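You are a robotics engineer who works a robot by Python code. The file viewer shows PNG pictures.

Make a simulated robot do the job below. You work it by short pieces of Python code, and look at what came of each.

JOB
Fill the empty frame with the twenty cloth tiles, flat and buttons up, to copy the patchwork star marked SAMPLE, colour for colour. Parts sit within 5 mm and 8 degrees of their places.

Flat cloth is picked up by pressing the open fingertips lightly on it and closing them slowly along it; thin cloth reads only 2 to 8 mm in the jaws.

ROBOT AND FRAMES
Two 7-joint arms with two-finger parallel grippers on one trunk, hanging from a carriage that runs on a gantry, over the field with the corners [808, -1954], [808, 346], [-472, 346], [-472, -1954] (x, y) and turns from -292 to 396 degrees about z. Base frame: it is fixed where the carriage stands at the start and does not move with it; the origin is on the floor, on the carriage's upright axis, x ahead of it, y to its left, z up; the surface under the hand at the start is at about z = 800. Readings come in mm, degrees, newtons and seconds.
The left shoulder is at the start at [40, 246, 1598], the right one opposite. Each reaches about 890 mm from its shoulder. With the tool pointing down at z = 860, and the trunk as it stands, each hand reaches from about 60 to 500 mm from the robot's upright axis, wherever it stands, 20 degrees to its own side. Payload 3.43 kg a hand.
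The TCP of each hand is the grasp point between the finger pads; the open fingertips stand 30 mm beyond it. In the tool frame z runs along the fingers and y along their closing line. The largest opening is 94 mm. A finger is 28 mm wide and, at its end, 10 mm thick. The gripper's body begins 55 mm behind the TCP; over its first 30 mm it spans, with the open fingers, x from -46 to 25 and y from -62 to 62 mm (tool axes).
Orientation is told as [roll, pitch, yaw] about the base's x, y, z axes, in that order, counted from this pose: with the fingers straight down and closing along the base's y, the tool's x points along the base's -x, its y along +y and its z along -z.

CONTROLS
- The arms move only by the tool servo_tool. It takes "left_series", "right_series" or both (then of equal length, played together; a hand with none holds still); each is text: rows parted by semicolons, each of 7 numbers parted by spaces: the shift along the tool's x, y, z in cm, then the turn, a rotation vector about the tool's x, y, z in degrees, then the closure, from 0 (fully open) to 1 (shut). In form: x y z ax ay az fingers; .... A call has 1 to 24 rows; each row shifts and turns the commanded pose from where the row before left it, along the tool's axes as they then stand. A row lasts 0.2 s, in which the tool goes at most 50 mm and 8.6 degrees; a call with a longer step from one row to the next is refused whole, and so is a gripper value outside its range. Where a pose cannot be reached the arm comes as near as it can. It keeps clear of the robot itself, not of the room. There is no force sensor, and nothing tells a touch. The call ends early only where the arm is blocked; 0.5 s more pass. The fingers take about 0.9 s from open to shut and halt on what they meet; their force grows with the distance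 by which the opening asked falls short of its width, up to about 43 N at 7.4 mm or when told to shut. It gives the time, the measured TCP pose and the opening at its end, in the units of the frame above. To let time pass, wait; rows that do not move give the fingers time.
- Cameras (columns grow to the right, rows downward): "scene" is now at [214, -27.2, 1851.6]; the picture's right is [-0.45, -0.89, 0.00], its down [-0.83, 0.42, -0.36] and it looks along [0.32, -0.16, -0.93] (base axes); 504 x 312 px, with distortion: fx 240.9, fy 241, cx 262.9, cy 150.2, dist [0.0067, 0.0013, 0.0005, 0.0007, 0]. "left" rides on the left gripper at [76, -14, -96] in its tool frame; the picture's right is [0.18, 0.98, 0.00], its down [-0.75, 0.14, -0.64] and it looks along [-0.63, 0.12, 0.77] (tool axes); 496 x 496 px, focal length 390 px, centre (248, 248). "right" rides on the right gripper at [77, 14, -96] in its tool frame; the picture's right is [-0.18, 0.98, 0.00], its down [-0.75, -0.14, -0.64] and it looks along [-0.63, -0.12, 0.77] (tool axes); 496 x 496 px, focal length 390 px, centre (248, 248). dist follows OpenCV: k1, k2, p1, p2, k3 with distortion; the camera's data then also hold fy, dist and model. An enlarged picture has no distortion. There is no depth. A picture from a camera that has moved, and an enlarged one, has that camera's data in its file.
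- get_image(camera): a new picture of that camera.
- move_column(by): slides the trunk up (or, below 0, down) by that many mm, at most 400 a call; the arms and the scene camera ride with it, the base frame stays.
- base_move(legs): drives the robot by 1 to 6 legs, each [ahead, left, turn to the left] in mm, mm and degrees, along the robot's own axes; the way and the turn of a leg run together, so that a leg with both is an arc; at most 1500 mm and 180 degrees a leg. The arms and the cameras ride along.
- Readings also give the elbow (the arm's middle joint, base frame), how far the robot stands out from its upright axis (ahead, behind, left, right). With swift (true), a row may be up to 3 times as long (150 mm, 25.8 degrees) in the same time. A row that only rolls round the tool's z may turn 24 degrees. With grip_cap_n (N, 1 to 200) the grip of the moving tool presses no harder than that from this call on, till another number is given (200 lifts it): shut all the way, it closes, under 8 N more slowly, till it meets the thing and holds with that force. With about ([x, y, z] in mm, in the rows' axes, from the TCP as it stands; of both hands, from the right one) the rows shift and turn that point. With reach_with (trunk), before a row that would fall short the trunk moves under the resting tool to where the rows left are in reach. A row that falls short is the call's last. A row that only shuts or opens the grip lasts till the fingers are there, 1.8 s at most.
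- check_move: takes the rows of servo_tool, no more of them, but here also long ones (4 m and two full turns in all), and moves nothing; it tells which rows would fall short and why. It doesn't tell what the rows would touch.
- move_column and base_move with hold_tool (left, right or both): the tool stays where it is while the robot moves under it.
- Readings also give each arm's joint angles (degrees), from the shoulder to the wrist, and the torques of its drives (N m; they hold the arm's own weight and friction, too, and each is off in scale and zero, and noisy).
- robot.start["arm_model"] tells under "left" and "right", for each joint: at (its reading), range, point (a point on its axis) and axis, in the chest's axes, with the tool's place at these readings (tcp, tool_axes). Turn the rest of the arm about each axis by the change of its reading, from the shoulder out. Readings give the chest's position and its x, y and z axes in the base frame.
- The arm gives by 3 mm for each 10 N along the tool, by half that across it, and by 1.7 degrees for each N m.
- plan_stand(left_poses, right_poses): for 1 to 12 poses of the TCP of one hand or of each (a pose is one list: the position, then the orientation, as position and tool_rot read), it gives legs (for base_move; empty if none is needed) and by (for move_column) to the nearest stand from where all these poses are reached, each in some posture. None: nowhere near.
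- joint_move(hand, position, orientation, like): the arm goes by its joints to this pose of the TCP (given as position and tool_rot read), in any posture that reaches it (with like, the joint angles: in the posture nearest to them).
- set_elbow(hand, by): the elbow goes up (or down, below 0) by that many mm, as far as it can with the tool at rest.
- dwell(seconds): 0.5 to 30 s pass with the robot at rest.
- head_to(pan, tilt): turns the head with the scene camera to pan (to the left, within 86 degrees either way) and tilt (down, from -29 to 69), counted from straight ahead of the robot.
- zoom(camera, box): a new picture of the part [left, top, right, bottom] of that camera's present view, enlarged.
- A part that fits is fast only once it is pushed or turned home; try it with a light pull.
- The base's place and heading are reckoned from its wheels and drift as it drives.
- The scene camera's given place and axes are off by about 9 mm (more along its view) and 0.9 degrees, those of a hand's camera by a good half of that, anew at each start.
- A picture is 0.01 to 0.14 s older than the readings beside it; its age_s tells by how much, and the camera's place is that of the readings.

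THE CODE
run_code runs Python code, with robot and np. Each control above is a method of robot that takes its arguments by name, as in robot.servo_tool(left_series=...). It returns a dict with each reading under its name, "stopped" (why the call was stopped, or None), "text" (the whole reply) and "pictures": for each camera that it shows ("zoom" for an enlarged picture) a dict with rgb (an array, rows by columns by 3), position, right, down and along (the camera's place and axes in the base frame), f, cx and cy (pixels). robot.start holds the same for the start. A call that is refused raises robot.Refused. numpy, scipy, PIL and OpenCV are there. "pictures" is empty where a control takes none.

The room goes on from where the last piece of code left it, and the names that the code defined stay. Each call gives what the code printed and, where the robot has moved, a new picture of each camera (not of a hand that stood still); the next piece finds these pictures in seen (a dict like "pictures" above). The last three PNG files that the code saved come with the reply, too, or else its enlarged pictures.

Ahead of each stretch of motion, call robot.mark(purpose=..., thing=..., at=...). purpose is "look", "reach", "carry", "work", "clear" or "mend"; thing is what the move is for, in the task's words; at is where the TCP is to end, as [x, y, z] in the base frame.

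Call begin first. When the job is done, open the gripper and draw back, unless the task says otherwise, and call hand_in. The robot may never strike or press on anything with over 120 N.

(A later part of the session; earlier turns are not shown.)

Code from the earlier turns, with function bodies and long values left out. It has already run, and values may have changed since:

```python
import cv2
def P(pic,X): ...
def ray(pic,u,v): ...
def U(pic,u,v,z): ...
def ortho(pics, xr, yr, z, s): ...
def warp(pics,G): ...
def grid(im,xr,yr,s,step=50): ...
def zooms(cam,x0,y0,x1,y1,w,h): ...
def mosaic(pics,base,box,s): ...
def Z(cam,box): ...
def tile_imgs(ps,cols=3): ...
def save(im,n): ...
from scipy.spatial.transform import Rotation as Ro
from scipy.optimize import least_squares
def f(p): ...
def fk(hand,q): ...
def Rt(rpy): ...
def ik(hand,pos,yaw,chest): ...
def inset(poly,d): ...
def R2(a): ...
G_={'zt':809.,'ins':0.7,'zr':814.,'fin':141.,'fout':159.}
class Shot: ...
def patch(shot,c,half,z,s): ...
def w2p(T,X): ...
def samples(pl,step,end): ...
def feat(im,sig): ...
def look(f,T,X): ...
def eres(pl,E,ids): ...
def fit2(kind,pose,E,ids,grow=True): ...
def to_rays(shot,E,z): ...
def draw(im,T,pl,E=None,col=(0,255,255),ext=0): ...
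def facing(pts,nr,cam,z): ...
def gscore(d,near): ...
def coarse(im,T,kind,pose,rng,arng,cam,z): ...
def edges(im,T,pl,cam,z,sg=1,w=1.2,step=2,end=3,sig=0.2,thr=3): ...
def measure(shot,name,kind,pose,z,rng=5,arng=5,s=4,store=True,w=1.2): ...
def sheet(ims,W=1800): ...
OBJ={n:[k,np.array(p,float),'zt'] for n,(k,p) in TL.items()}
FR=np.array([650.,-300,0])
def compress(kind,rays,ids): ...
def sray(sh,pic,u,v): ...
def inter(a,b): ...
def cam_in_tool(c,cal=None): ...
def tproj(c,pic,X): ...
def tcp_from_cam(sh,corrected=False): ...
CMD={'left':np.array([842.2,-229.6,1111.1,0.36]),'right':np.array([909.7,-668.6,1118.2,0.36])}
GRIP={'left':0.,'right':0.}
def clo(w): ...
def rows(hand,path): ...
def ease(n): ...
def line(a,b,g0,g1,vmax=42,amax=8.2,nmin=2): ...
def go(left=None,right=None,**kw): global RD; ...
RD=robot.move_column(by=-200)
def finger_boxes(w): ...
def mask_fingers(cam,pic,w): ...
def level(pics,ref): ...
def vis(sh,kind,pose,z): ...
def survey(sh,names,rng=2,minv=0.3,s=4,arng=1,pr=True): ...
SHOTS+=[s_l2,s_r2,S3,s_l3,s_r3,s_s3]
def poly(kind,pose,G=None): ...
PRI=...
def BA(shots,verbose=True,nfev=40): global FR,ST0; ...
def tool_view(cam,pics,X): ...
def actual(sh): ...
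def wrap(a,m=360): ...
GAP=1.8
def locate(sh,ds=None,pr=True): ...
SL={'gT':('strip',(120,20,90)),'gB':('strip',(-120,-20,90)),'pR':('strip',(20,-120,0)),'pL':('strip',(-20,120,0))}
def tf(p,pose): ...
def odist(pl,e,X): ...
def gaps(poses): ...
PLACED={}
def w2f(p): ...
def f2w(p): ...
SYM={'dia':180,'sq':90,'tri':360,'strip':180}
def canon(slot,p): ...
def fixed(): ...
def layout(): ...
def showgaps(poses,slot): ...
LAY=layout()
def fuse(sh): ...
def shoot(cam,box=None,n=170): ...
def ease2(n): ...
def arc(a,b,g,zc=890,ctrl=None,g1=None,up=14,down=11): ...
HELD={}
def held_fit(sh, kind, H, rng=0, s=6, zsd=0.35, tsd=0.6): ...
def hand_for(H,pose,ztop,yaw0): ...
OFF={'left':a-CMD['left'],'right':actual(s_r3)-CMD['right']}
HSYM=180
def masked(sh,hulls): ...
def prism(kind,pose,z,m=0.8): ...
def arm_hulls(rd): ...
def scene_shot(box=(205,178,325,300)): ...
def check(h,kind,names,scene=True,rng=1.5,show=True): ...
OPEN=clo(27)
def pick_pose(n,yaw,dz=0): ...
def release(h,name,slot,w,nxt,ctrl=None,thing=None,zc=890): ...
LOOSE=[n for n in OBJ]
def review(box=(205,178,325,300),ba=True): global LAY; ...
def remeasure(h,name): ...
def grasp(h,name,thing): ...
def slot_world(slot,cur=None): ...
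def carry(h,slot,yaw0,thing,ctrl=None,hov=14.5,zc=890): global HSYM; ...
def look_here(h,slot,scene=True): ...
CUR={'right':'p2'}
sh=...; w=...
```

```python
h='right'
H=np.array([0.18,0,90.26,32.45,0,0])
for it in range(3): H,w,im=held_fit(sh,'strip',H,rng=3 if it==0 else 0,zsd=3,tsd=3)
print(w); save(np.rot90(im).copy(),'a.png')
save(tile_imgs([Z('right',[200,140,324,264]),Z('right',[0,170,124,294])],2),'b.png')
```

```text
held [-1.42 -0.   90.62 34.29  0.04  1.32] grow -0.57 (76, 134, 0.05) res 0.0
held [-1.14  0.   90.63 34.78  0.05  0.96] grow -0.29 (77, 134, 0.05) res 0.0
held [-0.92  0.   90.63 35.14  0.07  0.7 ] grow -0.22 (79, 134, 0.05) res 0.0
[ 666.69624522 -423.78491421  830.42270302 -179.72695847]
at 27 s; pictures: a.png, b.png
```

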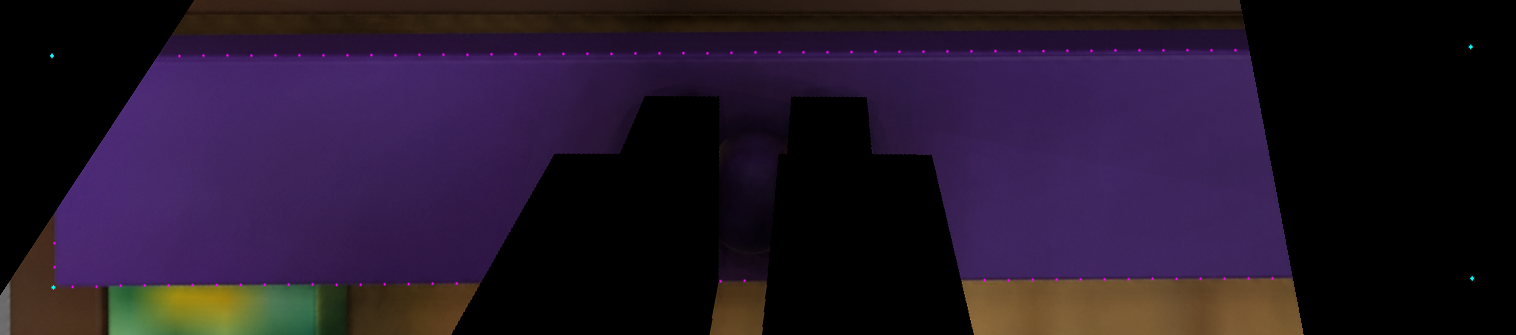

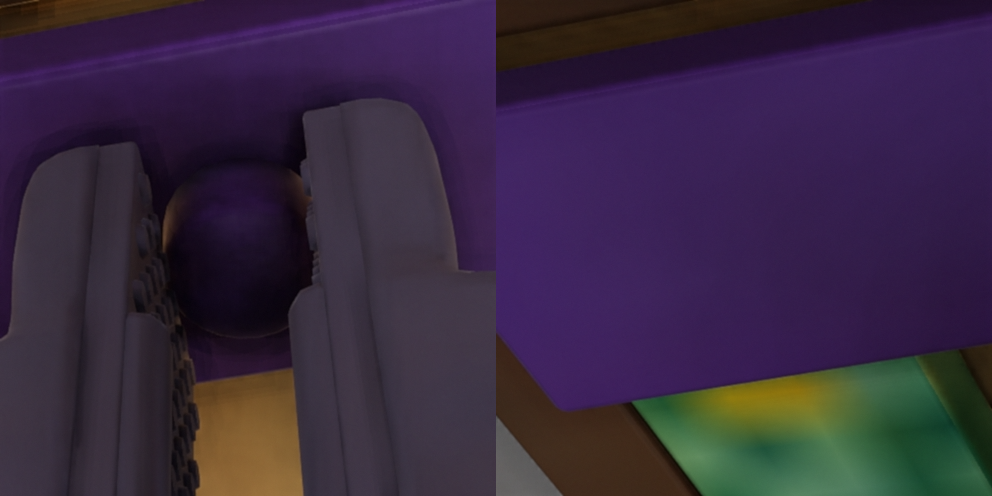

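```python
for it in range(4): H,w,im=held_fit(sh,'strip',H,zsd=3,tsd=1)
HELD[h]=H
def check(h,kind,names,scene=True,rng=2.5,show=True,free=True):
    sh=shoot(h); H=HELD[h]
    H,w,im=held_fit(sh,kind,H,rng=2.5 if free else 0,zsd=2 if free else .35,tsd=0.5,pr=False)
    H,w,im=held_fit(sh,kind,H,zsd=2 if free else .35,tsd=0.5,pr=False)
    sm=masked(sh,[prism(kind,w[[0,1,3]],w[2])]); survey(sm,names,rng=rng,minv=0.15,s=4,pr=False); locate(sm,pr=False)
    sm.obs.clear(); ims=survey(sm,names,rng=0,minv=0.1,s=5); locate(sm); sh.d=sm.d
    H,w,im=held_fit(sh,kind,H,zsd=1 if free else .35,tsd=0.5); t=tcp_from_cam(sh,True)
    print('HAND tile',w.round(2),'hand',t.round(2),'off',(actual(sh)-CMD[h]).round(2)); out=[im]; q=None
    if scene:
        ss=scene_shot(); s2=masked(ss,[prism(kind,w[[0,1,3]],w[2])]); survey(s2,['fin','fout']+list(PLACED.values()),rng=0,s=3,pr=False); locate(s2,pr=False); ss.d=s2.d
        if vis(ss,kind,w[[0,1,3]],w[2])>0.08:
            q,g,st,im=measure(ss,'x',kind,w[[0,1,3]],w[2],rng=0,s=5,store=False); print('SCENE tile',q.round(2),round(g,2),st); out.append(im)
    if show: save(sheet([np.rot90(i).copy() if i.shape[0]>1.5*i.shape[1] else i for i in out]),'a.png')
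    return sh,sm,H,w,q
def held_fit(sh,kind,H,rng=0,s=6,zsd=0.35,tsd=0.6,pr=True):
    t=tcp_from_cam(sh,True); yaw=t[5]; Rh=Ro.from_euler('xyz',t[3:],degrees=True).as_matrix()
    def world(H):
        R=Rh@Ro.from_euler('zxy',[H[2],H[4],H[5]],degrees=True).as_matrix(); return t[:3]+Rh@[H[0],H[1],-H[3]],R
    c,R=world(H)
    q,g,st,im=measure(sh,'_h',kind,[c[0],c[1],yaw+H[2]],c[2],rng=rng,arng=2 if rng else 0,s=s,w=1.0)
    _,r,ids=sh.obs.pop('_h'); r,ids=compress(kind,r,ids); p,Rc=sh.pose(); pl=poly(kind,(0,0,0)); H0=np.array(H,float)
    sd=np.array([3,0.3 if kind=='strip' else 0.7,3,zsd,tsd,tsd]); H0[[1,4,5]]=0
    def res(H):
        c,R=world(H); o=(p-c)@R; d=r@Rc.T@R; E=o[:2]-d[:,:2]*(o[2]/d[:,2])[:,None]
        return np.r_[eres(pl,E,ids)/0.12,(H-H0)/sd]
    f=least_squares(res,H); c,R=world(f.x)
    if pr: print('held',f.x.round(2),'grow %.2f'%g,st,'res %.1f'%abs(f.fun[:-6]).max())
    return f.x,np.r_[c,np.degrees(np.arctan2(R[1,0],R[0,0]))],im
sh,sm,w,q,t=look_here('right','pR')
```

```text
held [-0.47  0.   90.62 35.92  0.05  0.17] grow -0.17 (79, 134, 0.05) res 0.0
held [-0.36  0.   90.63 36.11  0.08  0.04] grow -0.05 (80, 134, 0.05) res 0.0
held [-0.34  0.   90.63 36.15  0.07  0.01] grow -0.02 (80, 134, 0.05) res 0.0
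held [-0.33  0.   90.62 36.15  0.06  0.  ] grow -0.02 (80, 134, 0.05) res 0.0
right fin [ 0.31 -0.58 -0.06] -0.0 (50, 276, 0.02) vis 0.22 
right fout [ 0.3   0.05 -0.04] 0.0 (57, 308, 0.05) vis 0.18 
right g2@ [-0.12 -0.   -0.06] -0.06 (21, 134, 0.15) vis 0.16 
right rR1 [-0.01  0.14  0.33] 0.0 (10, 100, 0.02) vis 0.13 
locate right [ 1.15 -0.5   0.69 -0.06 -0.01 -0.15] sd [0.37 0.28 0.41 0.1  0.09 0.08] max res 2.4
held [-0.4  -0.   90.62 36.22  0.06  0.02] grow -0.04 (80, 134, 0.04) res 0.1
HAND tile [ 666.47 -423.26  829.83 -179.79] hand [ 666.38 -422.77  866.05   -0.14    0.13   89.59] off [-1.27  2.26  1.5  -0.21]
SCENE tile [ 666.66 -423.   -179.66] -0.3 (42, 134, 0.13)
to go: hand cam [ 1.59 -0.8  -0.15] scene [ 1.39 -1.05 -0.27] height 11.93
at 27 s; pictures: a.png
```

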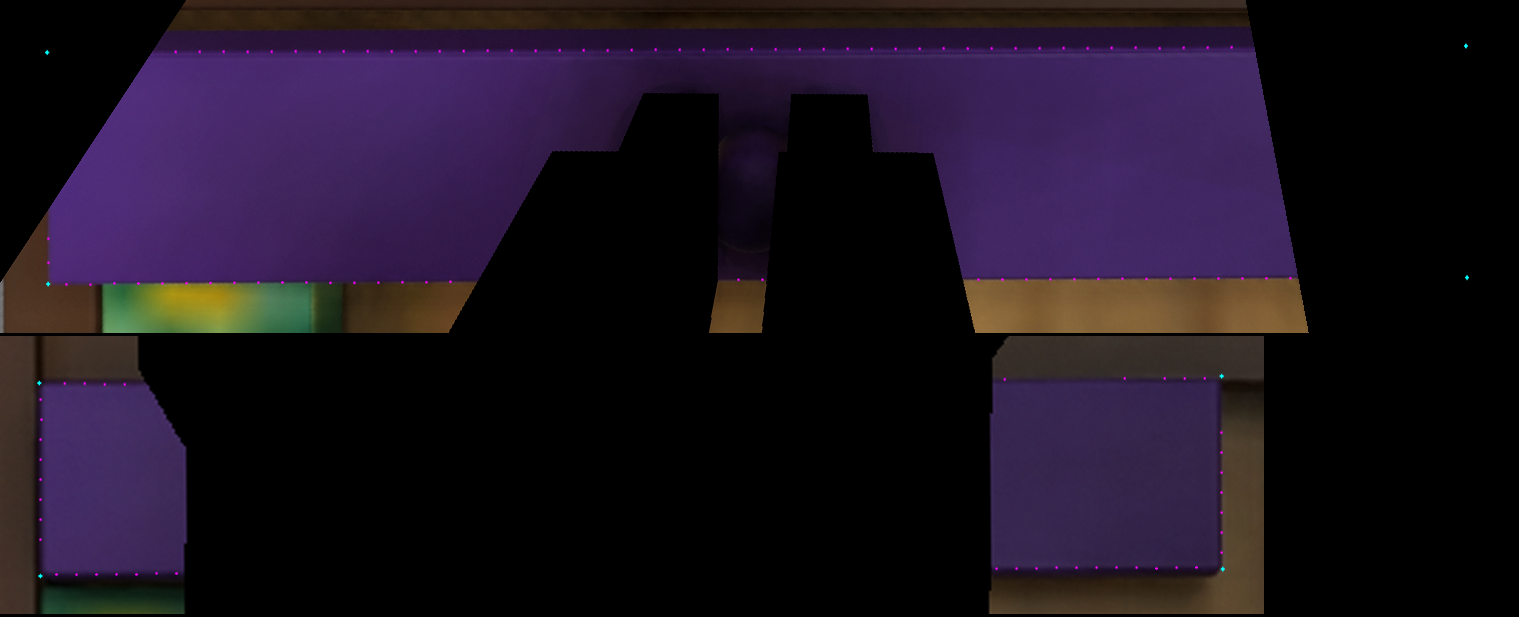

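```python
def lower(h,d,prof=((1,.08),(1,.55),(1,1))):
    c0=CMD[h].copy(); d=np.array(d,float)
    go(**{h:[np.r_[c0+d*[u,u,v,u],GRIP[h]] for u,v in prof]})
SHOTS.append(sm)
lower('right',[1.2,-0.6,-11.0,-0.2])
sh,sm,w,q,t=look_here('right','pR')
```

```text
right n 3 cmd [ 668.9 -425.6  853.5   89.6] read-cmd [-1.5  1.5  2.4 -0.1  0.   0. ] w 13.7 q [-19, 5, -17, 111, -31, -91, -40] chest 1397.6 t 27.8
right fout [ 0.1   0.04 -0.03] -0.0 (49, 308, 0.04) vis 0.16 
right g2@ [-0.11 -0.   -0.1 ] -0.07 (17, 134, 0.11) vis 0.21 
right rR1 [-0.02  0.2   0.32] 0.0 (10, 100, 0.03) vis 0.12 
locate right [ 1.06 -0.45  0.2  -0.08 -0.02 -0.08] sd [0.36 0.27 0.41 0.1  0.09 0.08] max res 1.9
held [-0.37  0.   90.39 36.44  0.1   0.02] grow -0.02 (80, 134, 0.05) res 0.1
HAND tile [ 668.04 -424.19  819.03  179.91] hand [ 667.97 -423.79  855.46   -0.11    0.04   89.51] off [-0.88  1.84  1.91 -0.09]
SCENE tile [ 667.59 -423.93  180.1 ] -0.27 (47, 134, 0.16)
to go: hand cam [0.01 0.13 0.16] scene [ 0.46 -0.13 -0.03] height 1.13
at 28 s; pictures: scene, right, a.png
```

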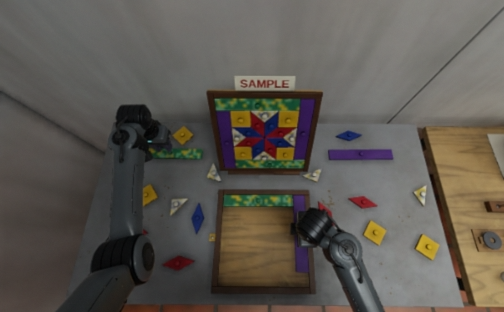

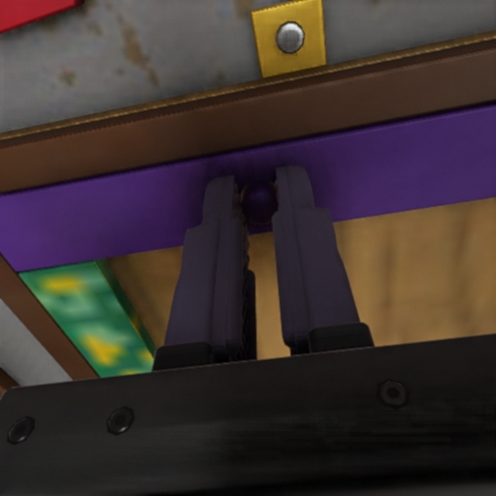

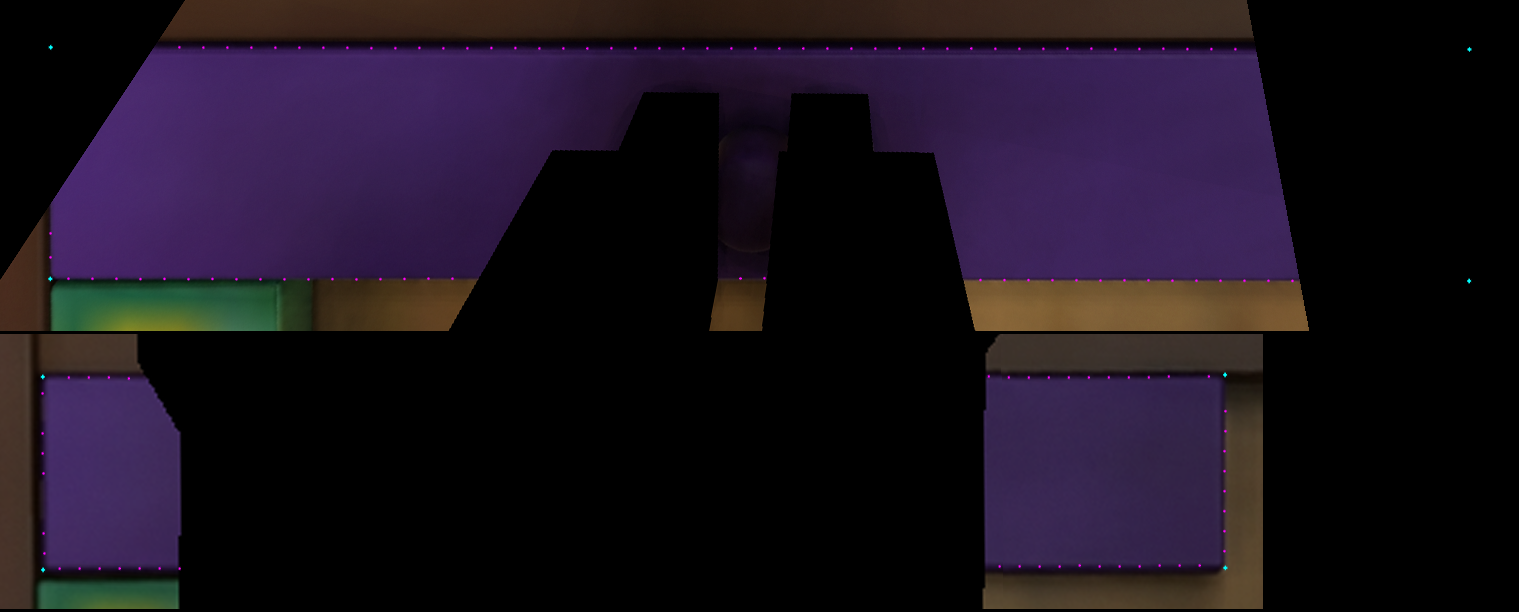

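```python
GAP=1.0
def seat(h,d):
    go(**{h:[np.r_[CMD[h]+np.array(d,float),GRIP[h]]]})
seat('right',[0.2,0,-1.6,0.05])
w=w+[0,0,0,0.1]
release('right','p2','pR',w,(pick_pose('p1',OBJ['p1'][1][2]-90,42),'second purple strip tile'),ctrl=(780,-590),thing='purple strip tile')
ss=review()
```

```text
right n 1 cmd [ 669.1 -425.6  851.9   89.6] read-cmd [-0.5  1.6  1.1 -0.1  0.1 -0. ] w 13.7 q [-18, 6, -18, 110, -31, -91, -40] chest 1397.6 t 28.4
right n 1 cmd [ 669.1 -425.6  851.9   89.6] read-cmd [-0.5  1.6  1.  -0.1  0.1 -0. ] w 27.7 q [-18, 6, -18, 110, -31, -91, -40] chest 1397.6 t 29.2
right n 14 cmd [ 943.3 -663.6  881.9    1. ] read-cmd [ 0.  -1.5  1.2  0.2  0.1 -0.1] w 27.7 q [24, 5, 12, 66, 1, -90, -14] chest 1397.6 t 32.5
scene g2@ [-0.21  0.05 -0.05] -0.05 (130, 134, 0.13) vis 1.00 
scene p2@ [ 0.21  0.3  -0.01] -0.31 (132, 134, 0.15) vis 1.00 
scene [-2.69 -8.99  9.04  0.77  0.04 -0.11] +- [0.85 0.87 0.84 0.07 0.07 0.07]
left [-1.49 -2.4   4.03 -0.58 -0.14 -0.03] +- [0.3  0.36 0.43 0.1  0.09 0.07]
right [-4.32 -3.11 -1.63  0.14 -0.15  0.23] +- [0.31 0.34 0.42 0.09 0.1  0.07]
zt 809.25(0.42) zr 817.91(0.40) zf 817.76(0.35) fin 139.92(0.13) fout 156.77(0.14) hw 13.82(0.12) hg 47.71(0.08) tz 29.81(0.35) i_dia 1.04(0.03) i_sq 0.99(0.04) i_tri 0.81(0.04) i_sw 0.72(0.03) i_sl 1.84(0.11) FR [ 647.76 -304.11    0.03] [0.34 0.35 0.05]
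rms 0.53 ft 0.33 bad []
pR gaps {'gT': [1.49, 1.74]} [[0.78, 0.58], [1.31, 1.34]]
at 32 s; pictures: scene, right, r.png
```

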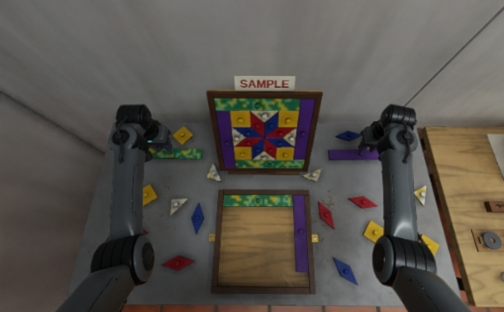

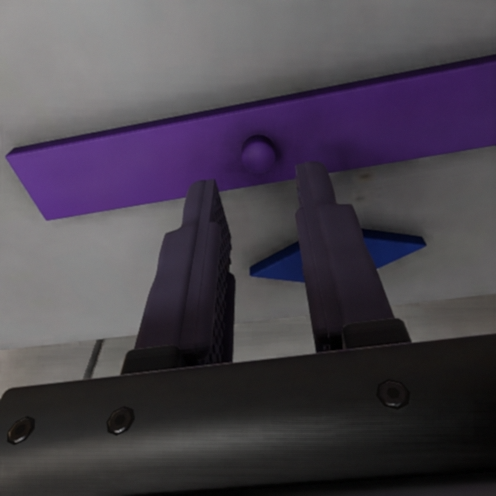

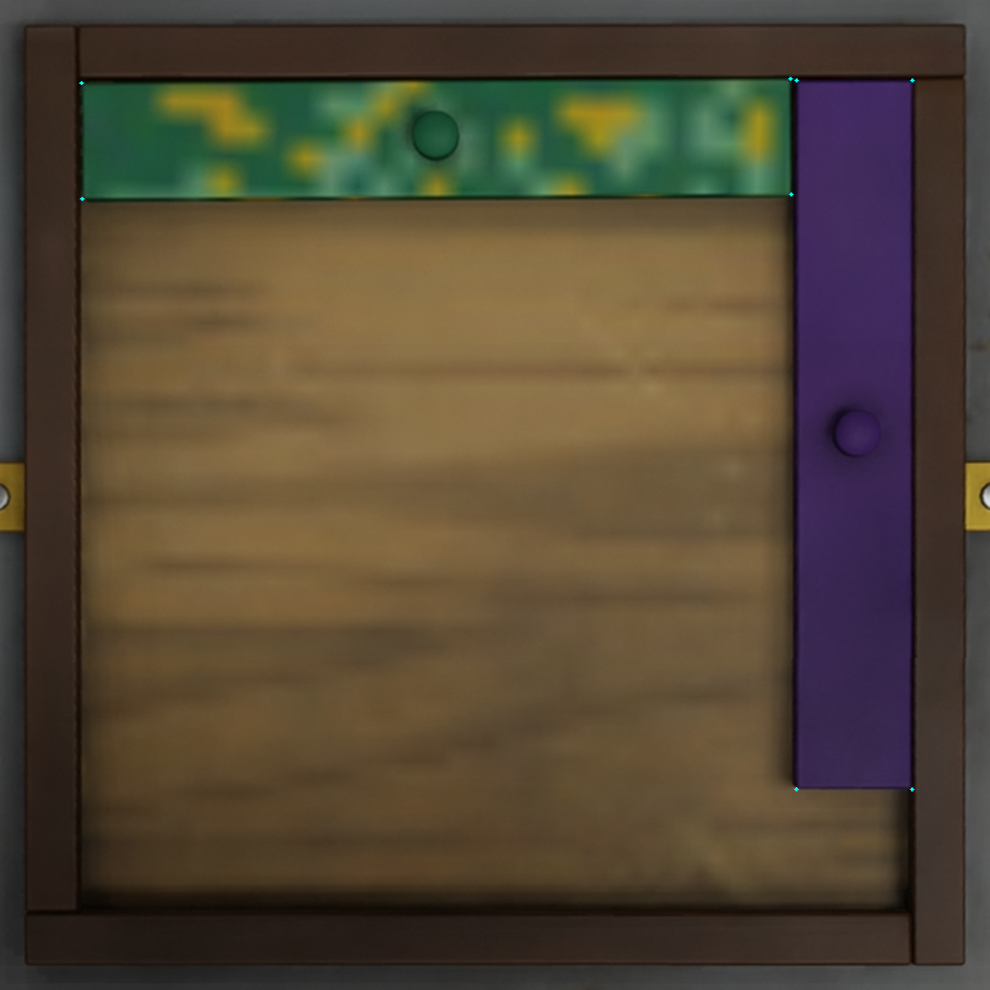

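```python
CUR['left']='g1'
if grasp('left','g1','second green strip tile') and carry('left','gB',0,'second green strip tile',ctrl=(650,-60),hov=16):
    sh,sm,w,q,t=look_here('left','gB')
```

```text
left sqA [0.22 0.72 0.04] 0.01 (29, 104, 0.03) vis 0.31 
left g1 [ 0.27 -3.2   0.01] -0.04 (88, 134, 0.15) vis 0.72 
locate left [-0.39 -0.38  0.2  -0.05  0.01 -0.03] sd [0.28 0.38 0.41 0.09 0.09 0.06] max res 0.5
tile [942.84  45.88  88.94] model [942.84  45.56  88.93] off [-0.43  1.84  2.06  0.23]
left n 5 cmd [943.3  43.7 838.2  -1.1] read-cmd [ 1.   1.1  2.2  0.  -0.1  0.3] w 14.0 q [25, 6, 10, 57, -10, -82, -2] chest 1397.6 t 34.7
locate left [-0.13  0.34 -0.33  0.04  0.05  0.03] sd [0.5  0.37 0.46 0.11 0.1  0.11] max res 0.1
expected [-1.27  0.2  89.73 30.91  0.    0.  ]
held [-0.77 -0.   89.74 31.11 -0.03  0.03] grow -0.01 (70, 134, 0.19) res 1.2
left n 17 cmd [ 528.3 -324.9  864.6    0.3] read-cmd [-0.7  0.5  0.   0.2 -0.1 -0. ] w 14.0 q [-7, 17, -66, 111, -7, -93, 74] chest 1397.6 t 38.5
numpy/_core/_methods.py:222: RuntimeWarning: Degrees of freedom <= 0 for slice
  ret = _var(a, axis=axis, dtype=dtype, out=out, ddof=ddof,
numpy/_core/_methods.py:180: RuntimeWarning: invalid value encountered in divide
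  arrmean = um.true_divide(arrmean, div, out=arrmean,
numpy/_core/_methods.py:214: RuntimeWarning: invalid value encountered in scalar divide
  ret = ret.dtype.type(ret / rcount)
left fin [0. 0. 0.] 0.0 (0, 276, nan) vis 0.16 REJ
left fout [-0.15 -0.    0.24] 0.0 (37, 308, 0.16) vis 0.14 
left p2@ [-0.    0.03  0.02] -0.0 (17, 134, 0.02) vis 0.14 
locate left [ 0.23  0.47 -0.16  0.08 -0.   -0.05] sd [0.31 0.4  0.55 0.11 0.11 0.09] max res 1.1
held [-0.91  0.   89.75 30.68 -0.06 -0.01] grow 0.00 (61, 134, 0.05) res 0.1
HAND tile [ 526.01 -324.64  833.95   90.01] hand [ 526.9  -324.76  864.63    0.22   -0.03    0.26] off [-1.36  0.13  0.05 -0.06]
SCENE tile [ 527.02 -324.16   89.9 ] -0.02 (30, 134, 0.2)
to go: hand cam [1.88 0.55 0.05] scene [0.88 0.06 0.16] height 16.19
at 38 s; pictures: scene, left, a.png
```

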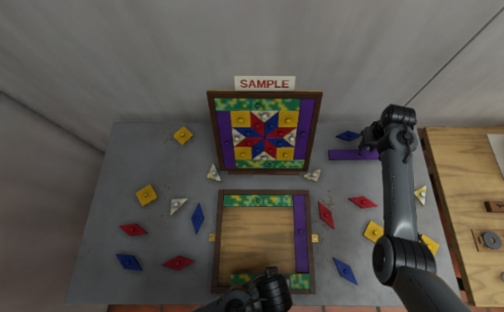

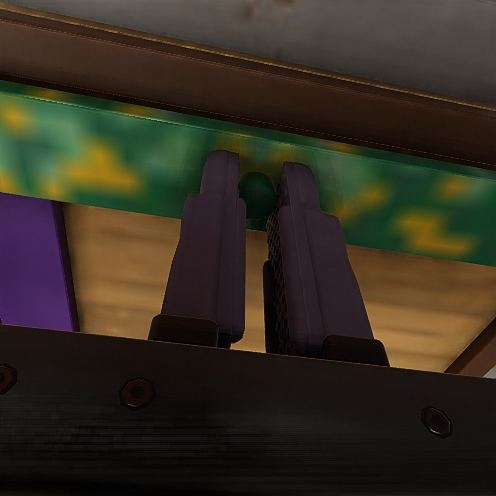

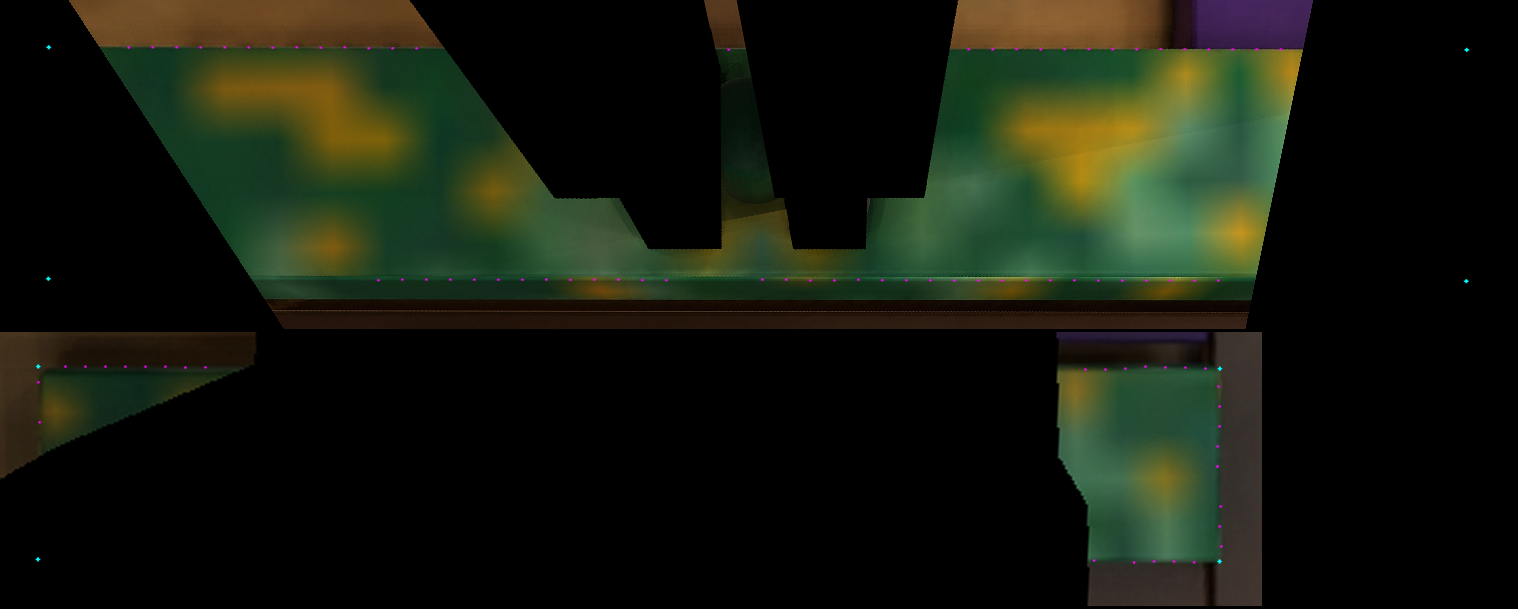

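```python
def gam(im,g=0.55): return np.clip(255*(im/255.)**g,0,255).astype(np.uint8)
def lines(im,T,pl,col=(0,255,255),dash=6):
    pts,_,_=samples(pl,dash,0)
    for u in w2p(T,pts): cv2.circle(im,(int(round(u[0]*16)),int(round(u[1]*16))),14,col,-1,cv2.LINE_AA,4)
    return im
def view(sh,c,half,s=9,extra=None):
    im,T=patch(sh,c,half,G_['zf'],s); im=gam(im)
    for k in('fin','fout'): lines(im,T,poly(k,FR))
    for n in PLACED.values(): lines(im,T,poly(*OBJ[n][:2]))
    if extra is not None: lines(im,T,extra,(255,0,255))
    return im
save(view(sh,(525,-324),(42,100),extra=poly('strip',w[[0,1,3]])),'a.png')
```

```text
at 38 s; pictures: a.png
```

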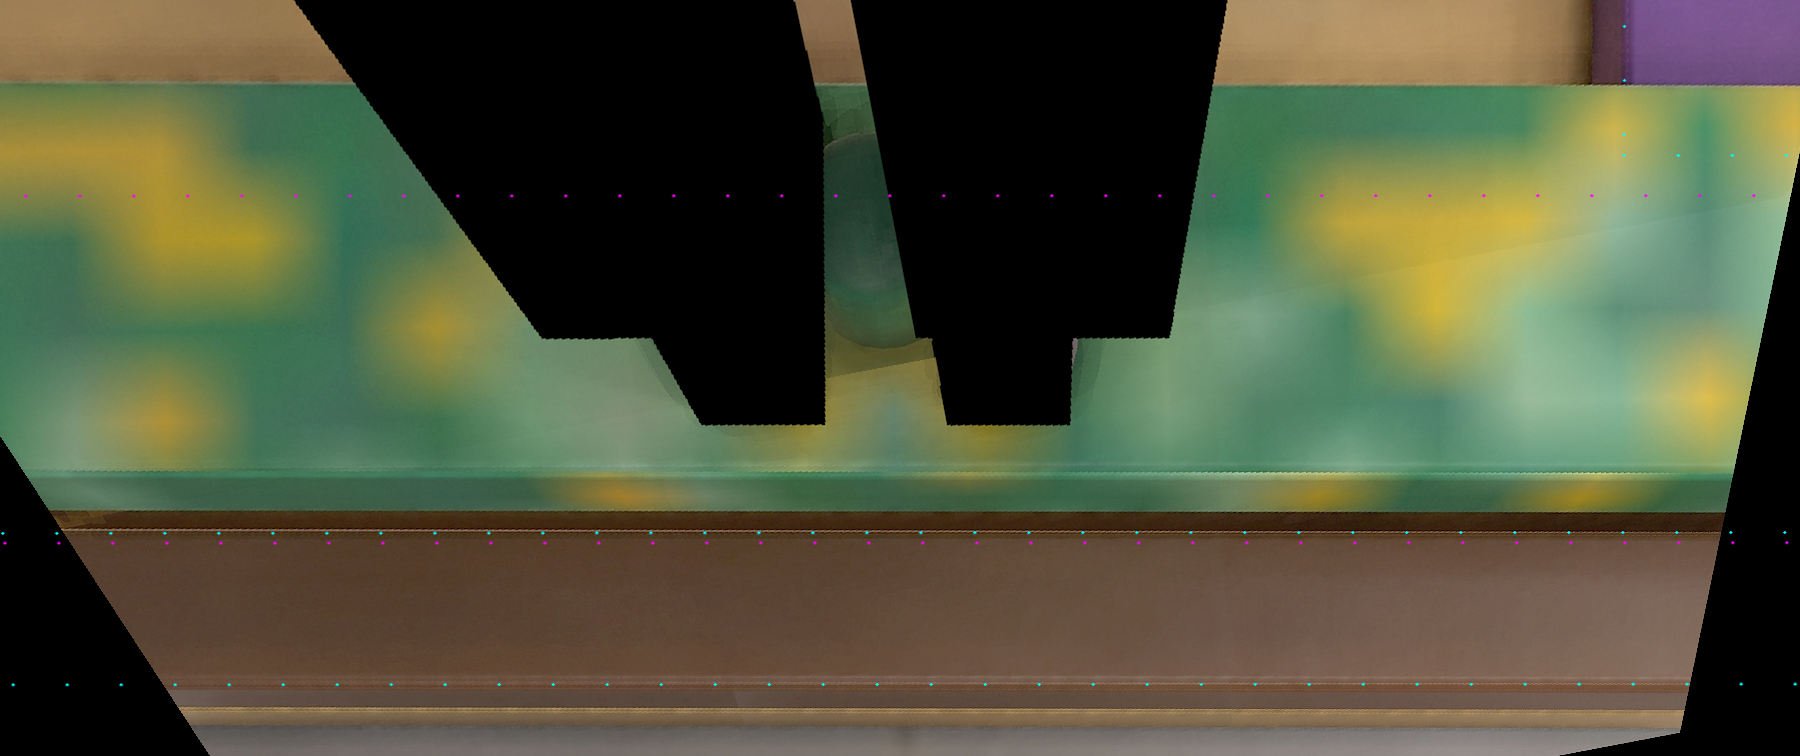

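```python
import warnings; warnings.filterwarnings('ignore')
SHOTS.append(sm)
lower('left',[2.2,0.6,-15.3,0.05],((1,.12),(1,.5),(1,.85),(1,1)))
sh,sm,w,q,t=look_here('left','gB')
save(view(sh,(525,-324),(42,100),extra=poly('strip',w[[0,1,3]])),'b.png')
```

```text
left n 4 cmd [ 530.5 -324.3  849.3    0.4] read-cmd [ 0.2  0.2 -0.2  0.2 -0.1 -0.1] w 14.0 q [-7, 17, -66, 109, -6, -91, 73] chest 1397.6 t 39.5
left fout [-0.01  0.   -0.17] -0.0 (34, 308, 0.08) vis 0.12 
left p2@ [0. 0. 0.] 0.0 (13, 134, 0.0) vis 0.12 
locate left [-0.25  0.26 -0.21  0.02  0.03  0.04] sd [0.29 0.4  0.54 0.11 0.11 0.09] max res 0.2
held [-0.84 -0.   89.69 30.86 -0.06  0.02] grow 0.04 (69, 134, 0.16) res 0.1
HAND tile [ 529.49 -323.95  818.95   90.03] hand [ 530.28 -324.06  849.8     0.2    -0.09    0.34] off [-0.18  0.23  0.53 -0.03]
SCENE tile [ 530.28 -323.83   89.9 ] -0.16 (32, 134, 0.14)
to go: hand cam [-1.6  -0.14  0.03] scene [-2.38 -0.27  0.16] height 1.18
at 40 s; pictures: scene, left, a.png, b.png
```

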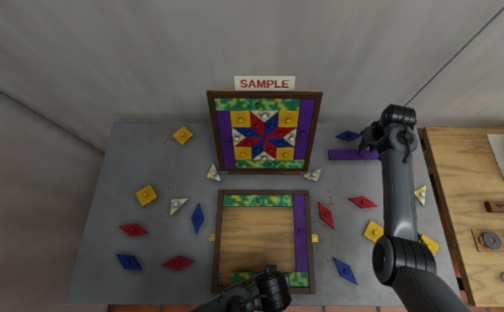

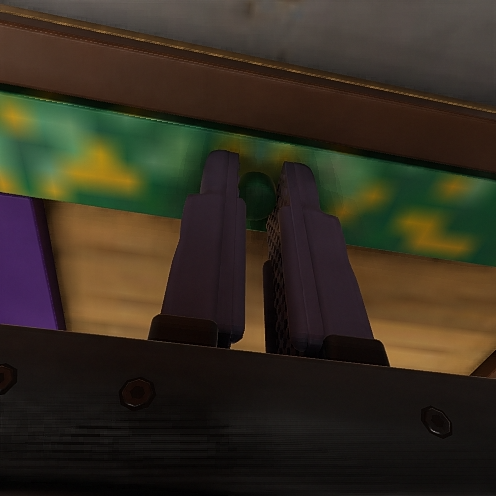

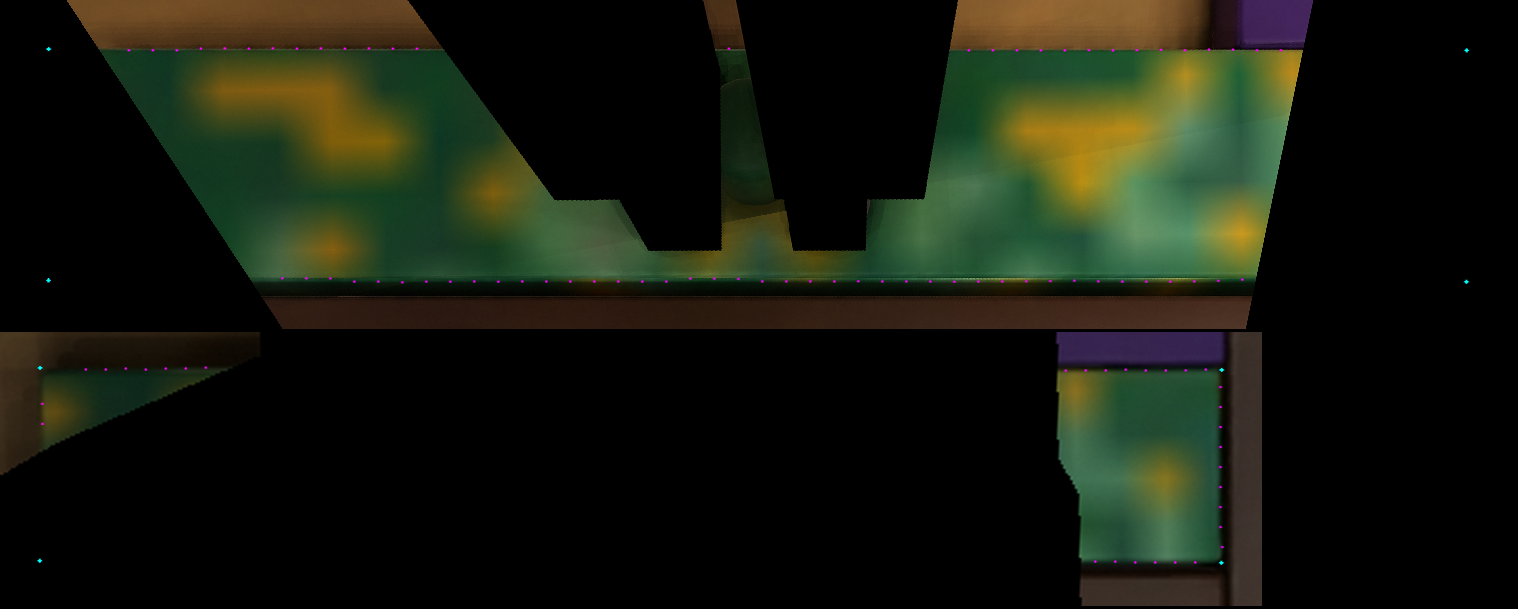

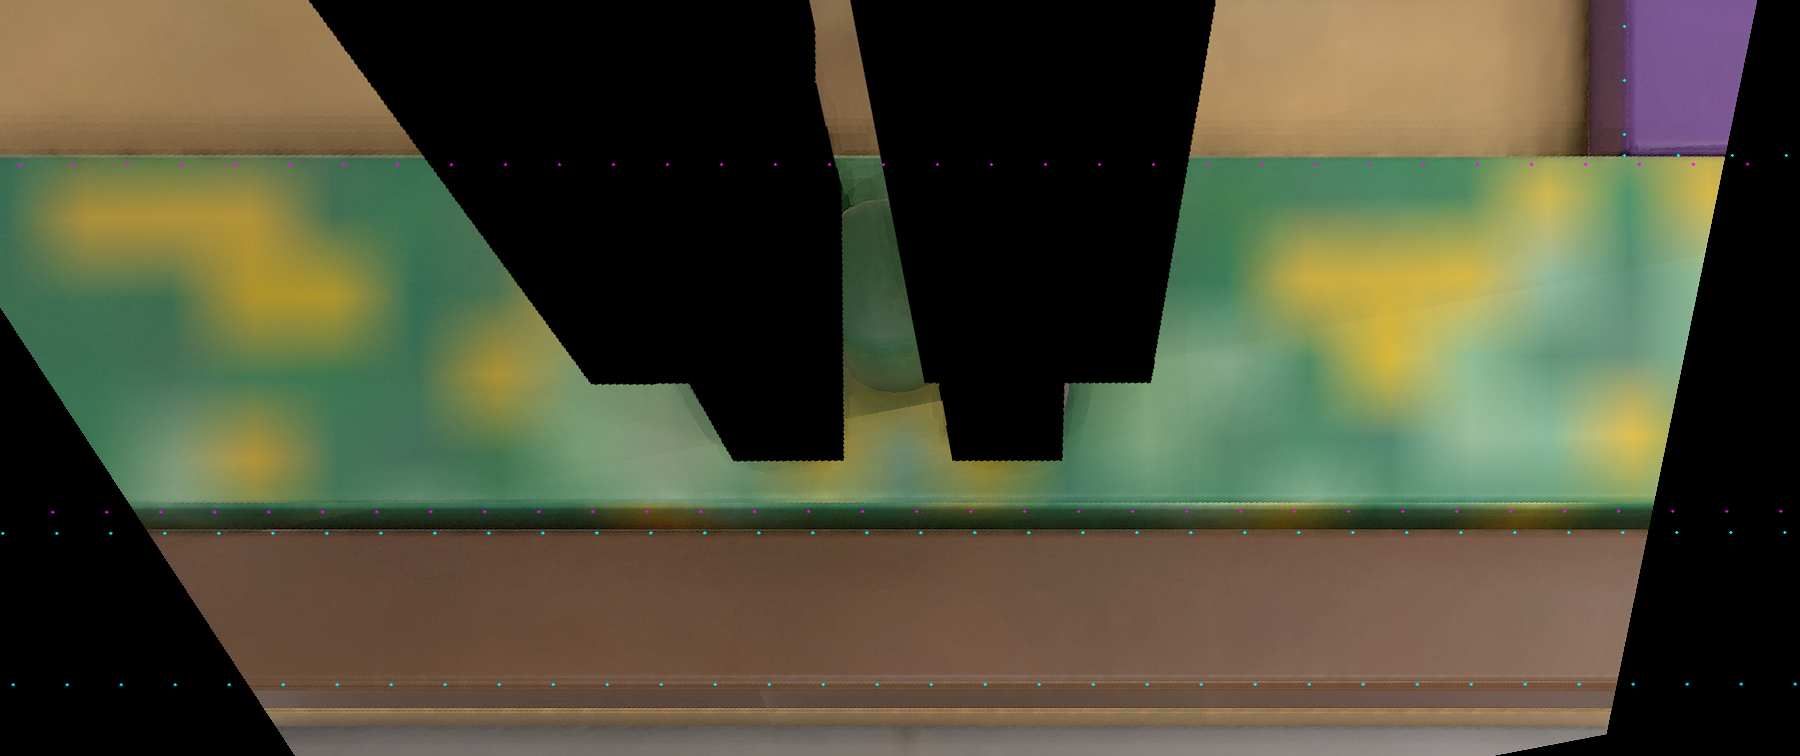

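```python
lower('left',[-1.9,-0.15,-1.6,0.03],((1,.2),(1,1)))
sh,sm,w,q,t=look_here('left','gB')
```

```text
left n 2 cmd [ 528.6 -324.4  847.7    0.4] read-cmd [ 1.6  0.1  0.9  0.1 -0.1 -0.1] w 14.0 q [-7, 17, -66, 109, -6, -90, 74] chest 1397.6 t 40.2
left fout [-0.2   0.   -0.05] 0.0 (35, 308, 0.02) vis 0.12 
left p2@ [-0.03  1.47  1.31] 0.0 (13, 134, 0.25) vis 0.13 
locate left [-0.18  0.46 -0.3   0.05  0.02  0.  ] sd [0.29 0.41 0.54 0.11 0.11 0.09] max res 2.7
held [-0.48 -0.   89.64 31.26 -0.21  0.01] grow 0.03 (71, 134, 0.12) res 0.2
HAND tile [ 528.76 -324.06  817.     89.95] hand [ 529.21 -324.13  848.26    0.13   -0.08    0.31] off [ 0.64  0.31  0.59 -0.09]
SCENE tile [ 528.79 -324.01   89.9 ] -0.12 (32, 134, 0.14)
to go: hand cam [-0.87 -0.03  0.11] scene [-0.9  -0.08  0.17] height -0.76
at 40 s; pictures: scene, a.png
```

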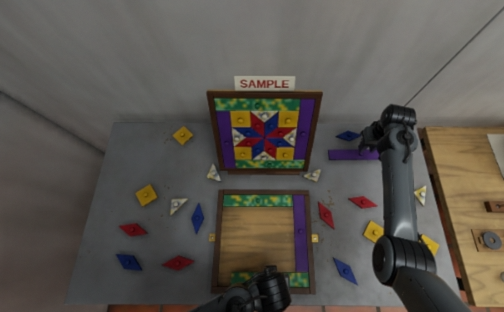

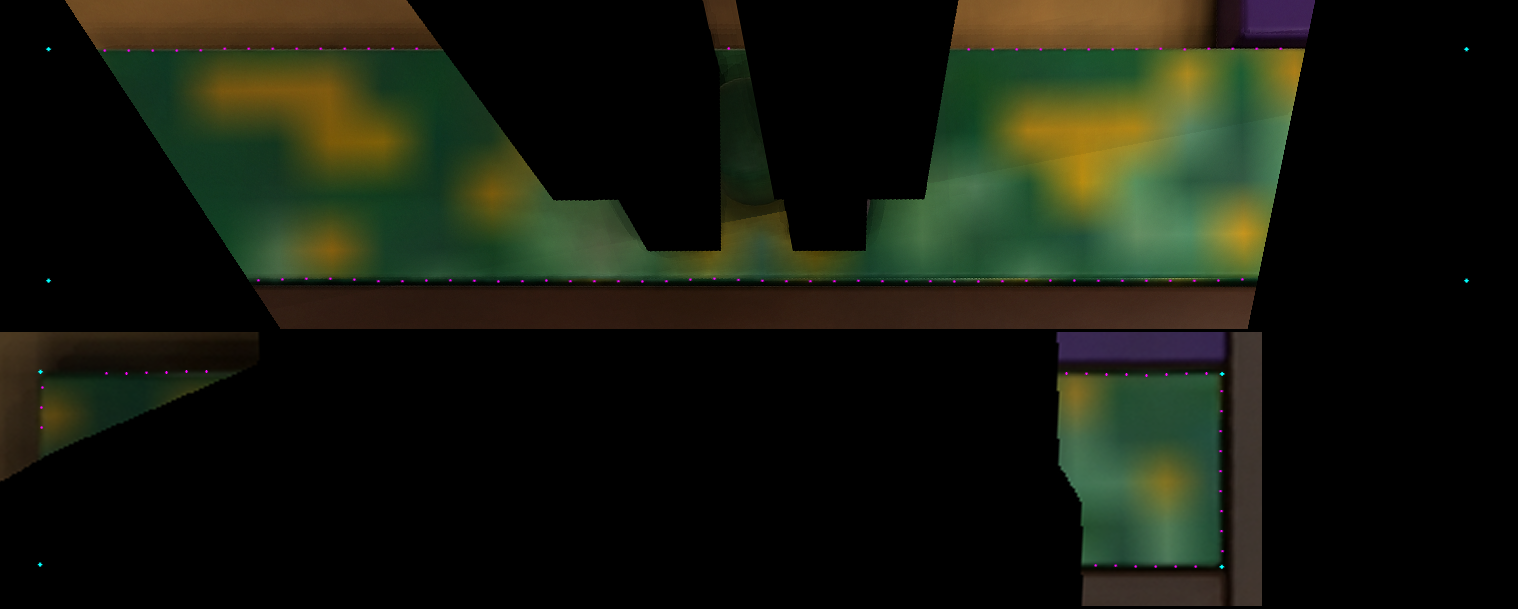

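```python
def arc(a,b,g,zc=890,ctrl=None,g1=None,up=14,down=1):
    a=np.array(a,float); b=np.array(b,float); c=(a[:2]+b[:2])/2 if ctrl is None else np.array(ctrl,float)
    tt=np.linspace(0,1,200)[:,None]; C=(1-tt)**2*a[:2]+2*tt*(1-tt)*c+tt**2*b[:2]; L=np.r_[0,np.cumsum(np.linalg.norm(np.diff(C,axis=0),axis=1))]
    for n in range(4,40):
        s=ease2(n); ds=np.diff(np.r_[0,s]).max()
        if ds*L[-1]<=46 and ds*abs(b[3]-a[3])<=8.3: break
    out=[np.r_[a[:2],a[2]+up,a[3],g]]
    for i,t in enumerate(s):
        z=min(zc,a[2]+up+17*(i+1),b[2]+(18 if down else 0)+10*(n-1-i))
        out.append(np.r_[np.interp(t*L[-1],L,C[:,0]),np.interp(t*L[-1],L,C[:,1]),z,a[3]+(b[3]-a[3])*t,g])
    if down:
        dz=out[-1][2]-b[2]; out+=[np.r_[b+[0,0,dz*u,0],g] for u in(.55,.2,0)]
    return out
seat('left',[-0.9,0,0,0.05]); w=w+[-0.6,0,0,0]
release('left','g1','gB',w,(pick_pose('sqB',35.8,42),'yellow square tile'),thing='second green strip tile')
ss=review()
```

```text
left n 1 cmd [ 527.7 -324.4  847.7    0.4] read-cmd [ 2.4  0.   0.9  0.1 -0.1 -0.1] w 14.0 q [-7, 17, -66, 109, -6, -90, 74] chest 1397.6 t 40.5
left n 1 cmd [ 527.7 -324.4  847.7    0.4] read-cmd [ 1.5 -0.1  0.1  0.1 -0.1 -0.1] w 27.2 q [-7, 17, -66, 109, -6, -90, 74] chest 1397.6 t 41.5
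left n 15 cmd [785.5 105.4 882.2  35.8] read-cmd [-1.7  1.8  0.1 -0.1  0.2 -0.2] w 27.2 q [0, 0, 25, 97, 0, -97, 10] chest 1397.1 t 44.9
scene g2@ [-0.   -0.02 -0.04] -0.03 (131, 134, 0.11) vis 1.00 
scene p2@ [ 0.46 -0.03  0.04] -0.33 (131, 134, 0.14) vis 1.00 
scene g1@ [-0.21  0.02  0.07] -0.3 (120, 134, 0.17) vis 1.00 
scene [-2.52 -9.56  8.75  0.74  0.03 -0.12] +- [0.82 0.84 0.76 0.07 0.06 0.06]
left [-1.43 -2.37  3.95 -0.58 -0.15 -0.02] +- [0.28 0.36 0.42 0.09 0.09 0.06]
right [-4.3  -3.09 -1.66  0.14 -0.16  0.23] +- [0.31 0.34 0.42 0.09 0.1  0.06]
zt 809.34(0.40) zr 817.90(0.39) zf 817.73(0.35) fin 139.98(0.12) fout 156.88(0.13) hw 13.83(0.12) hg 47.71(0.08) tz 29.78(0.35) i_dia 1.05(0.03) i_sq 0.98(0.04) i_tri 0.81(0.04) i_sw 0.73(0.03) i_sl 1.87(0.10) FR [ 647.68 -304.13    0.04] [0.31 0.32 0.05]
rms 0.56 ft 0.34 bad [(16, 'fin', 3.1)]
gB gaps {'pR': [2.56, 2.55]} [[0.52, 0.52], [1.58, 1.58]]
at 45 s; pictures: scene, left, r.png
```

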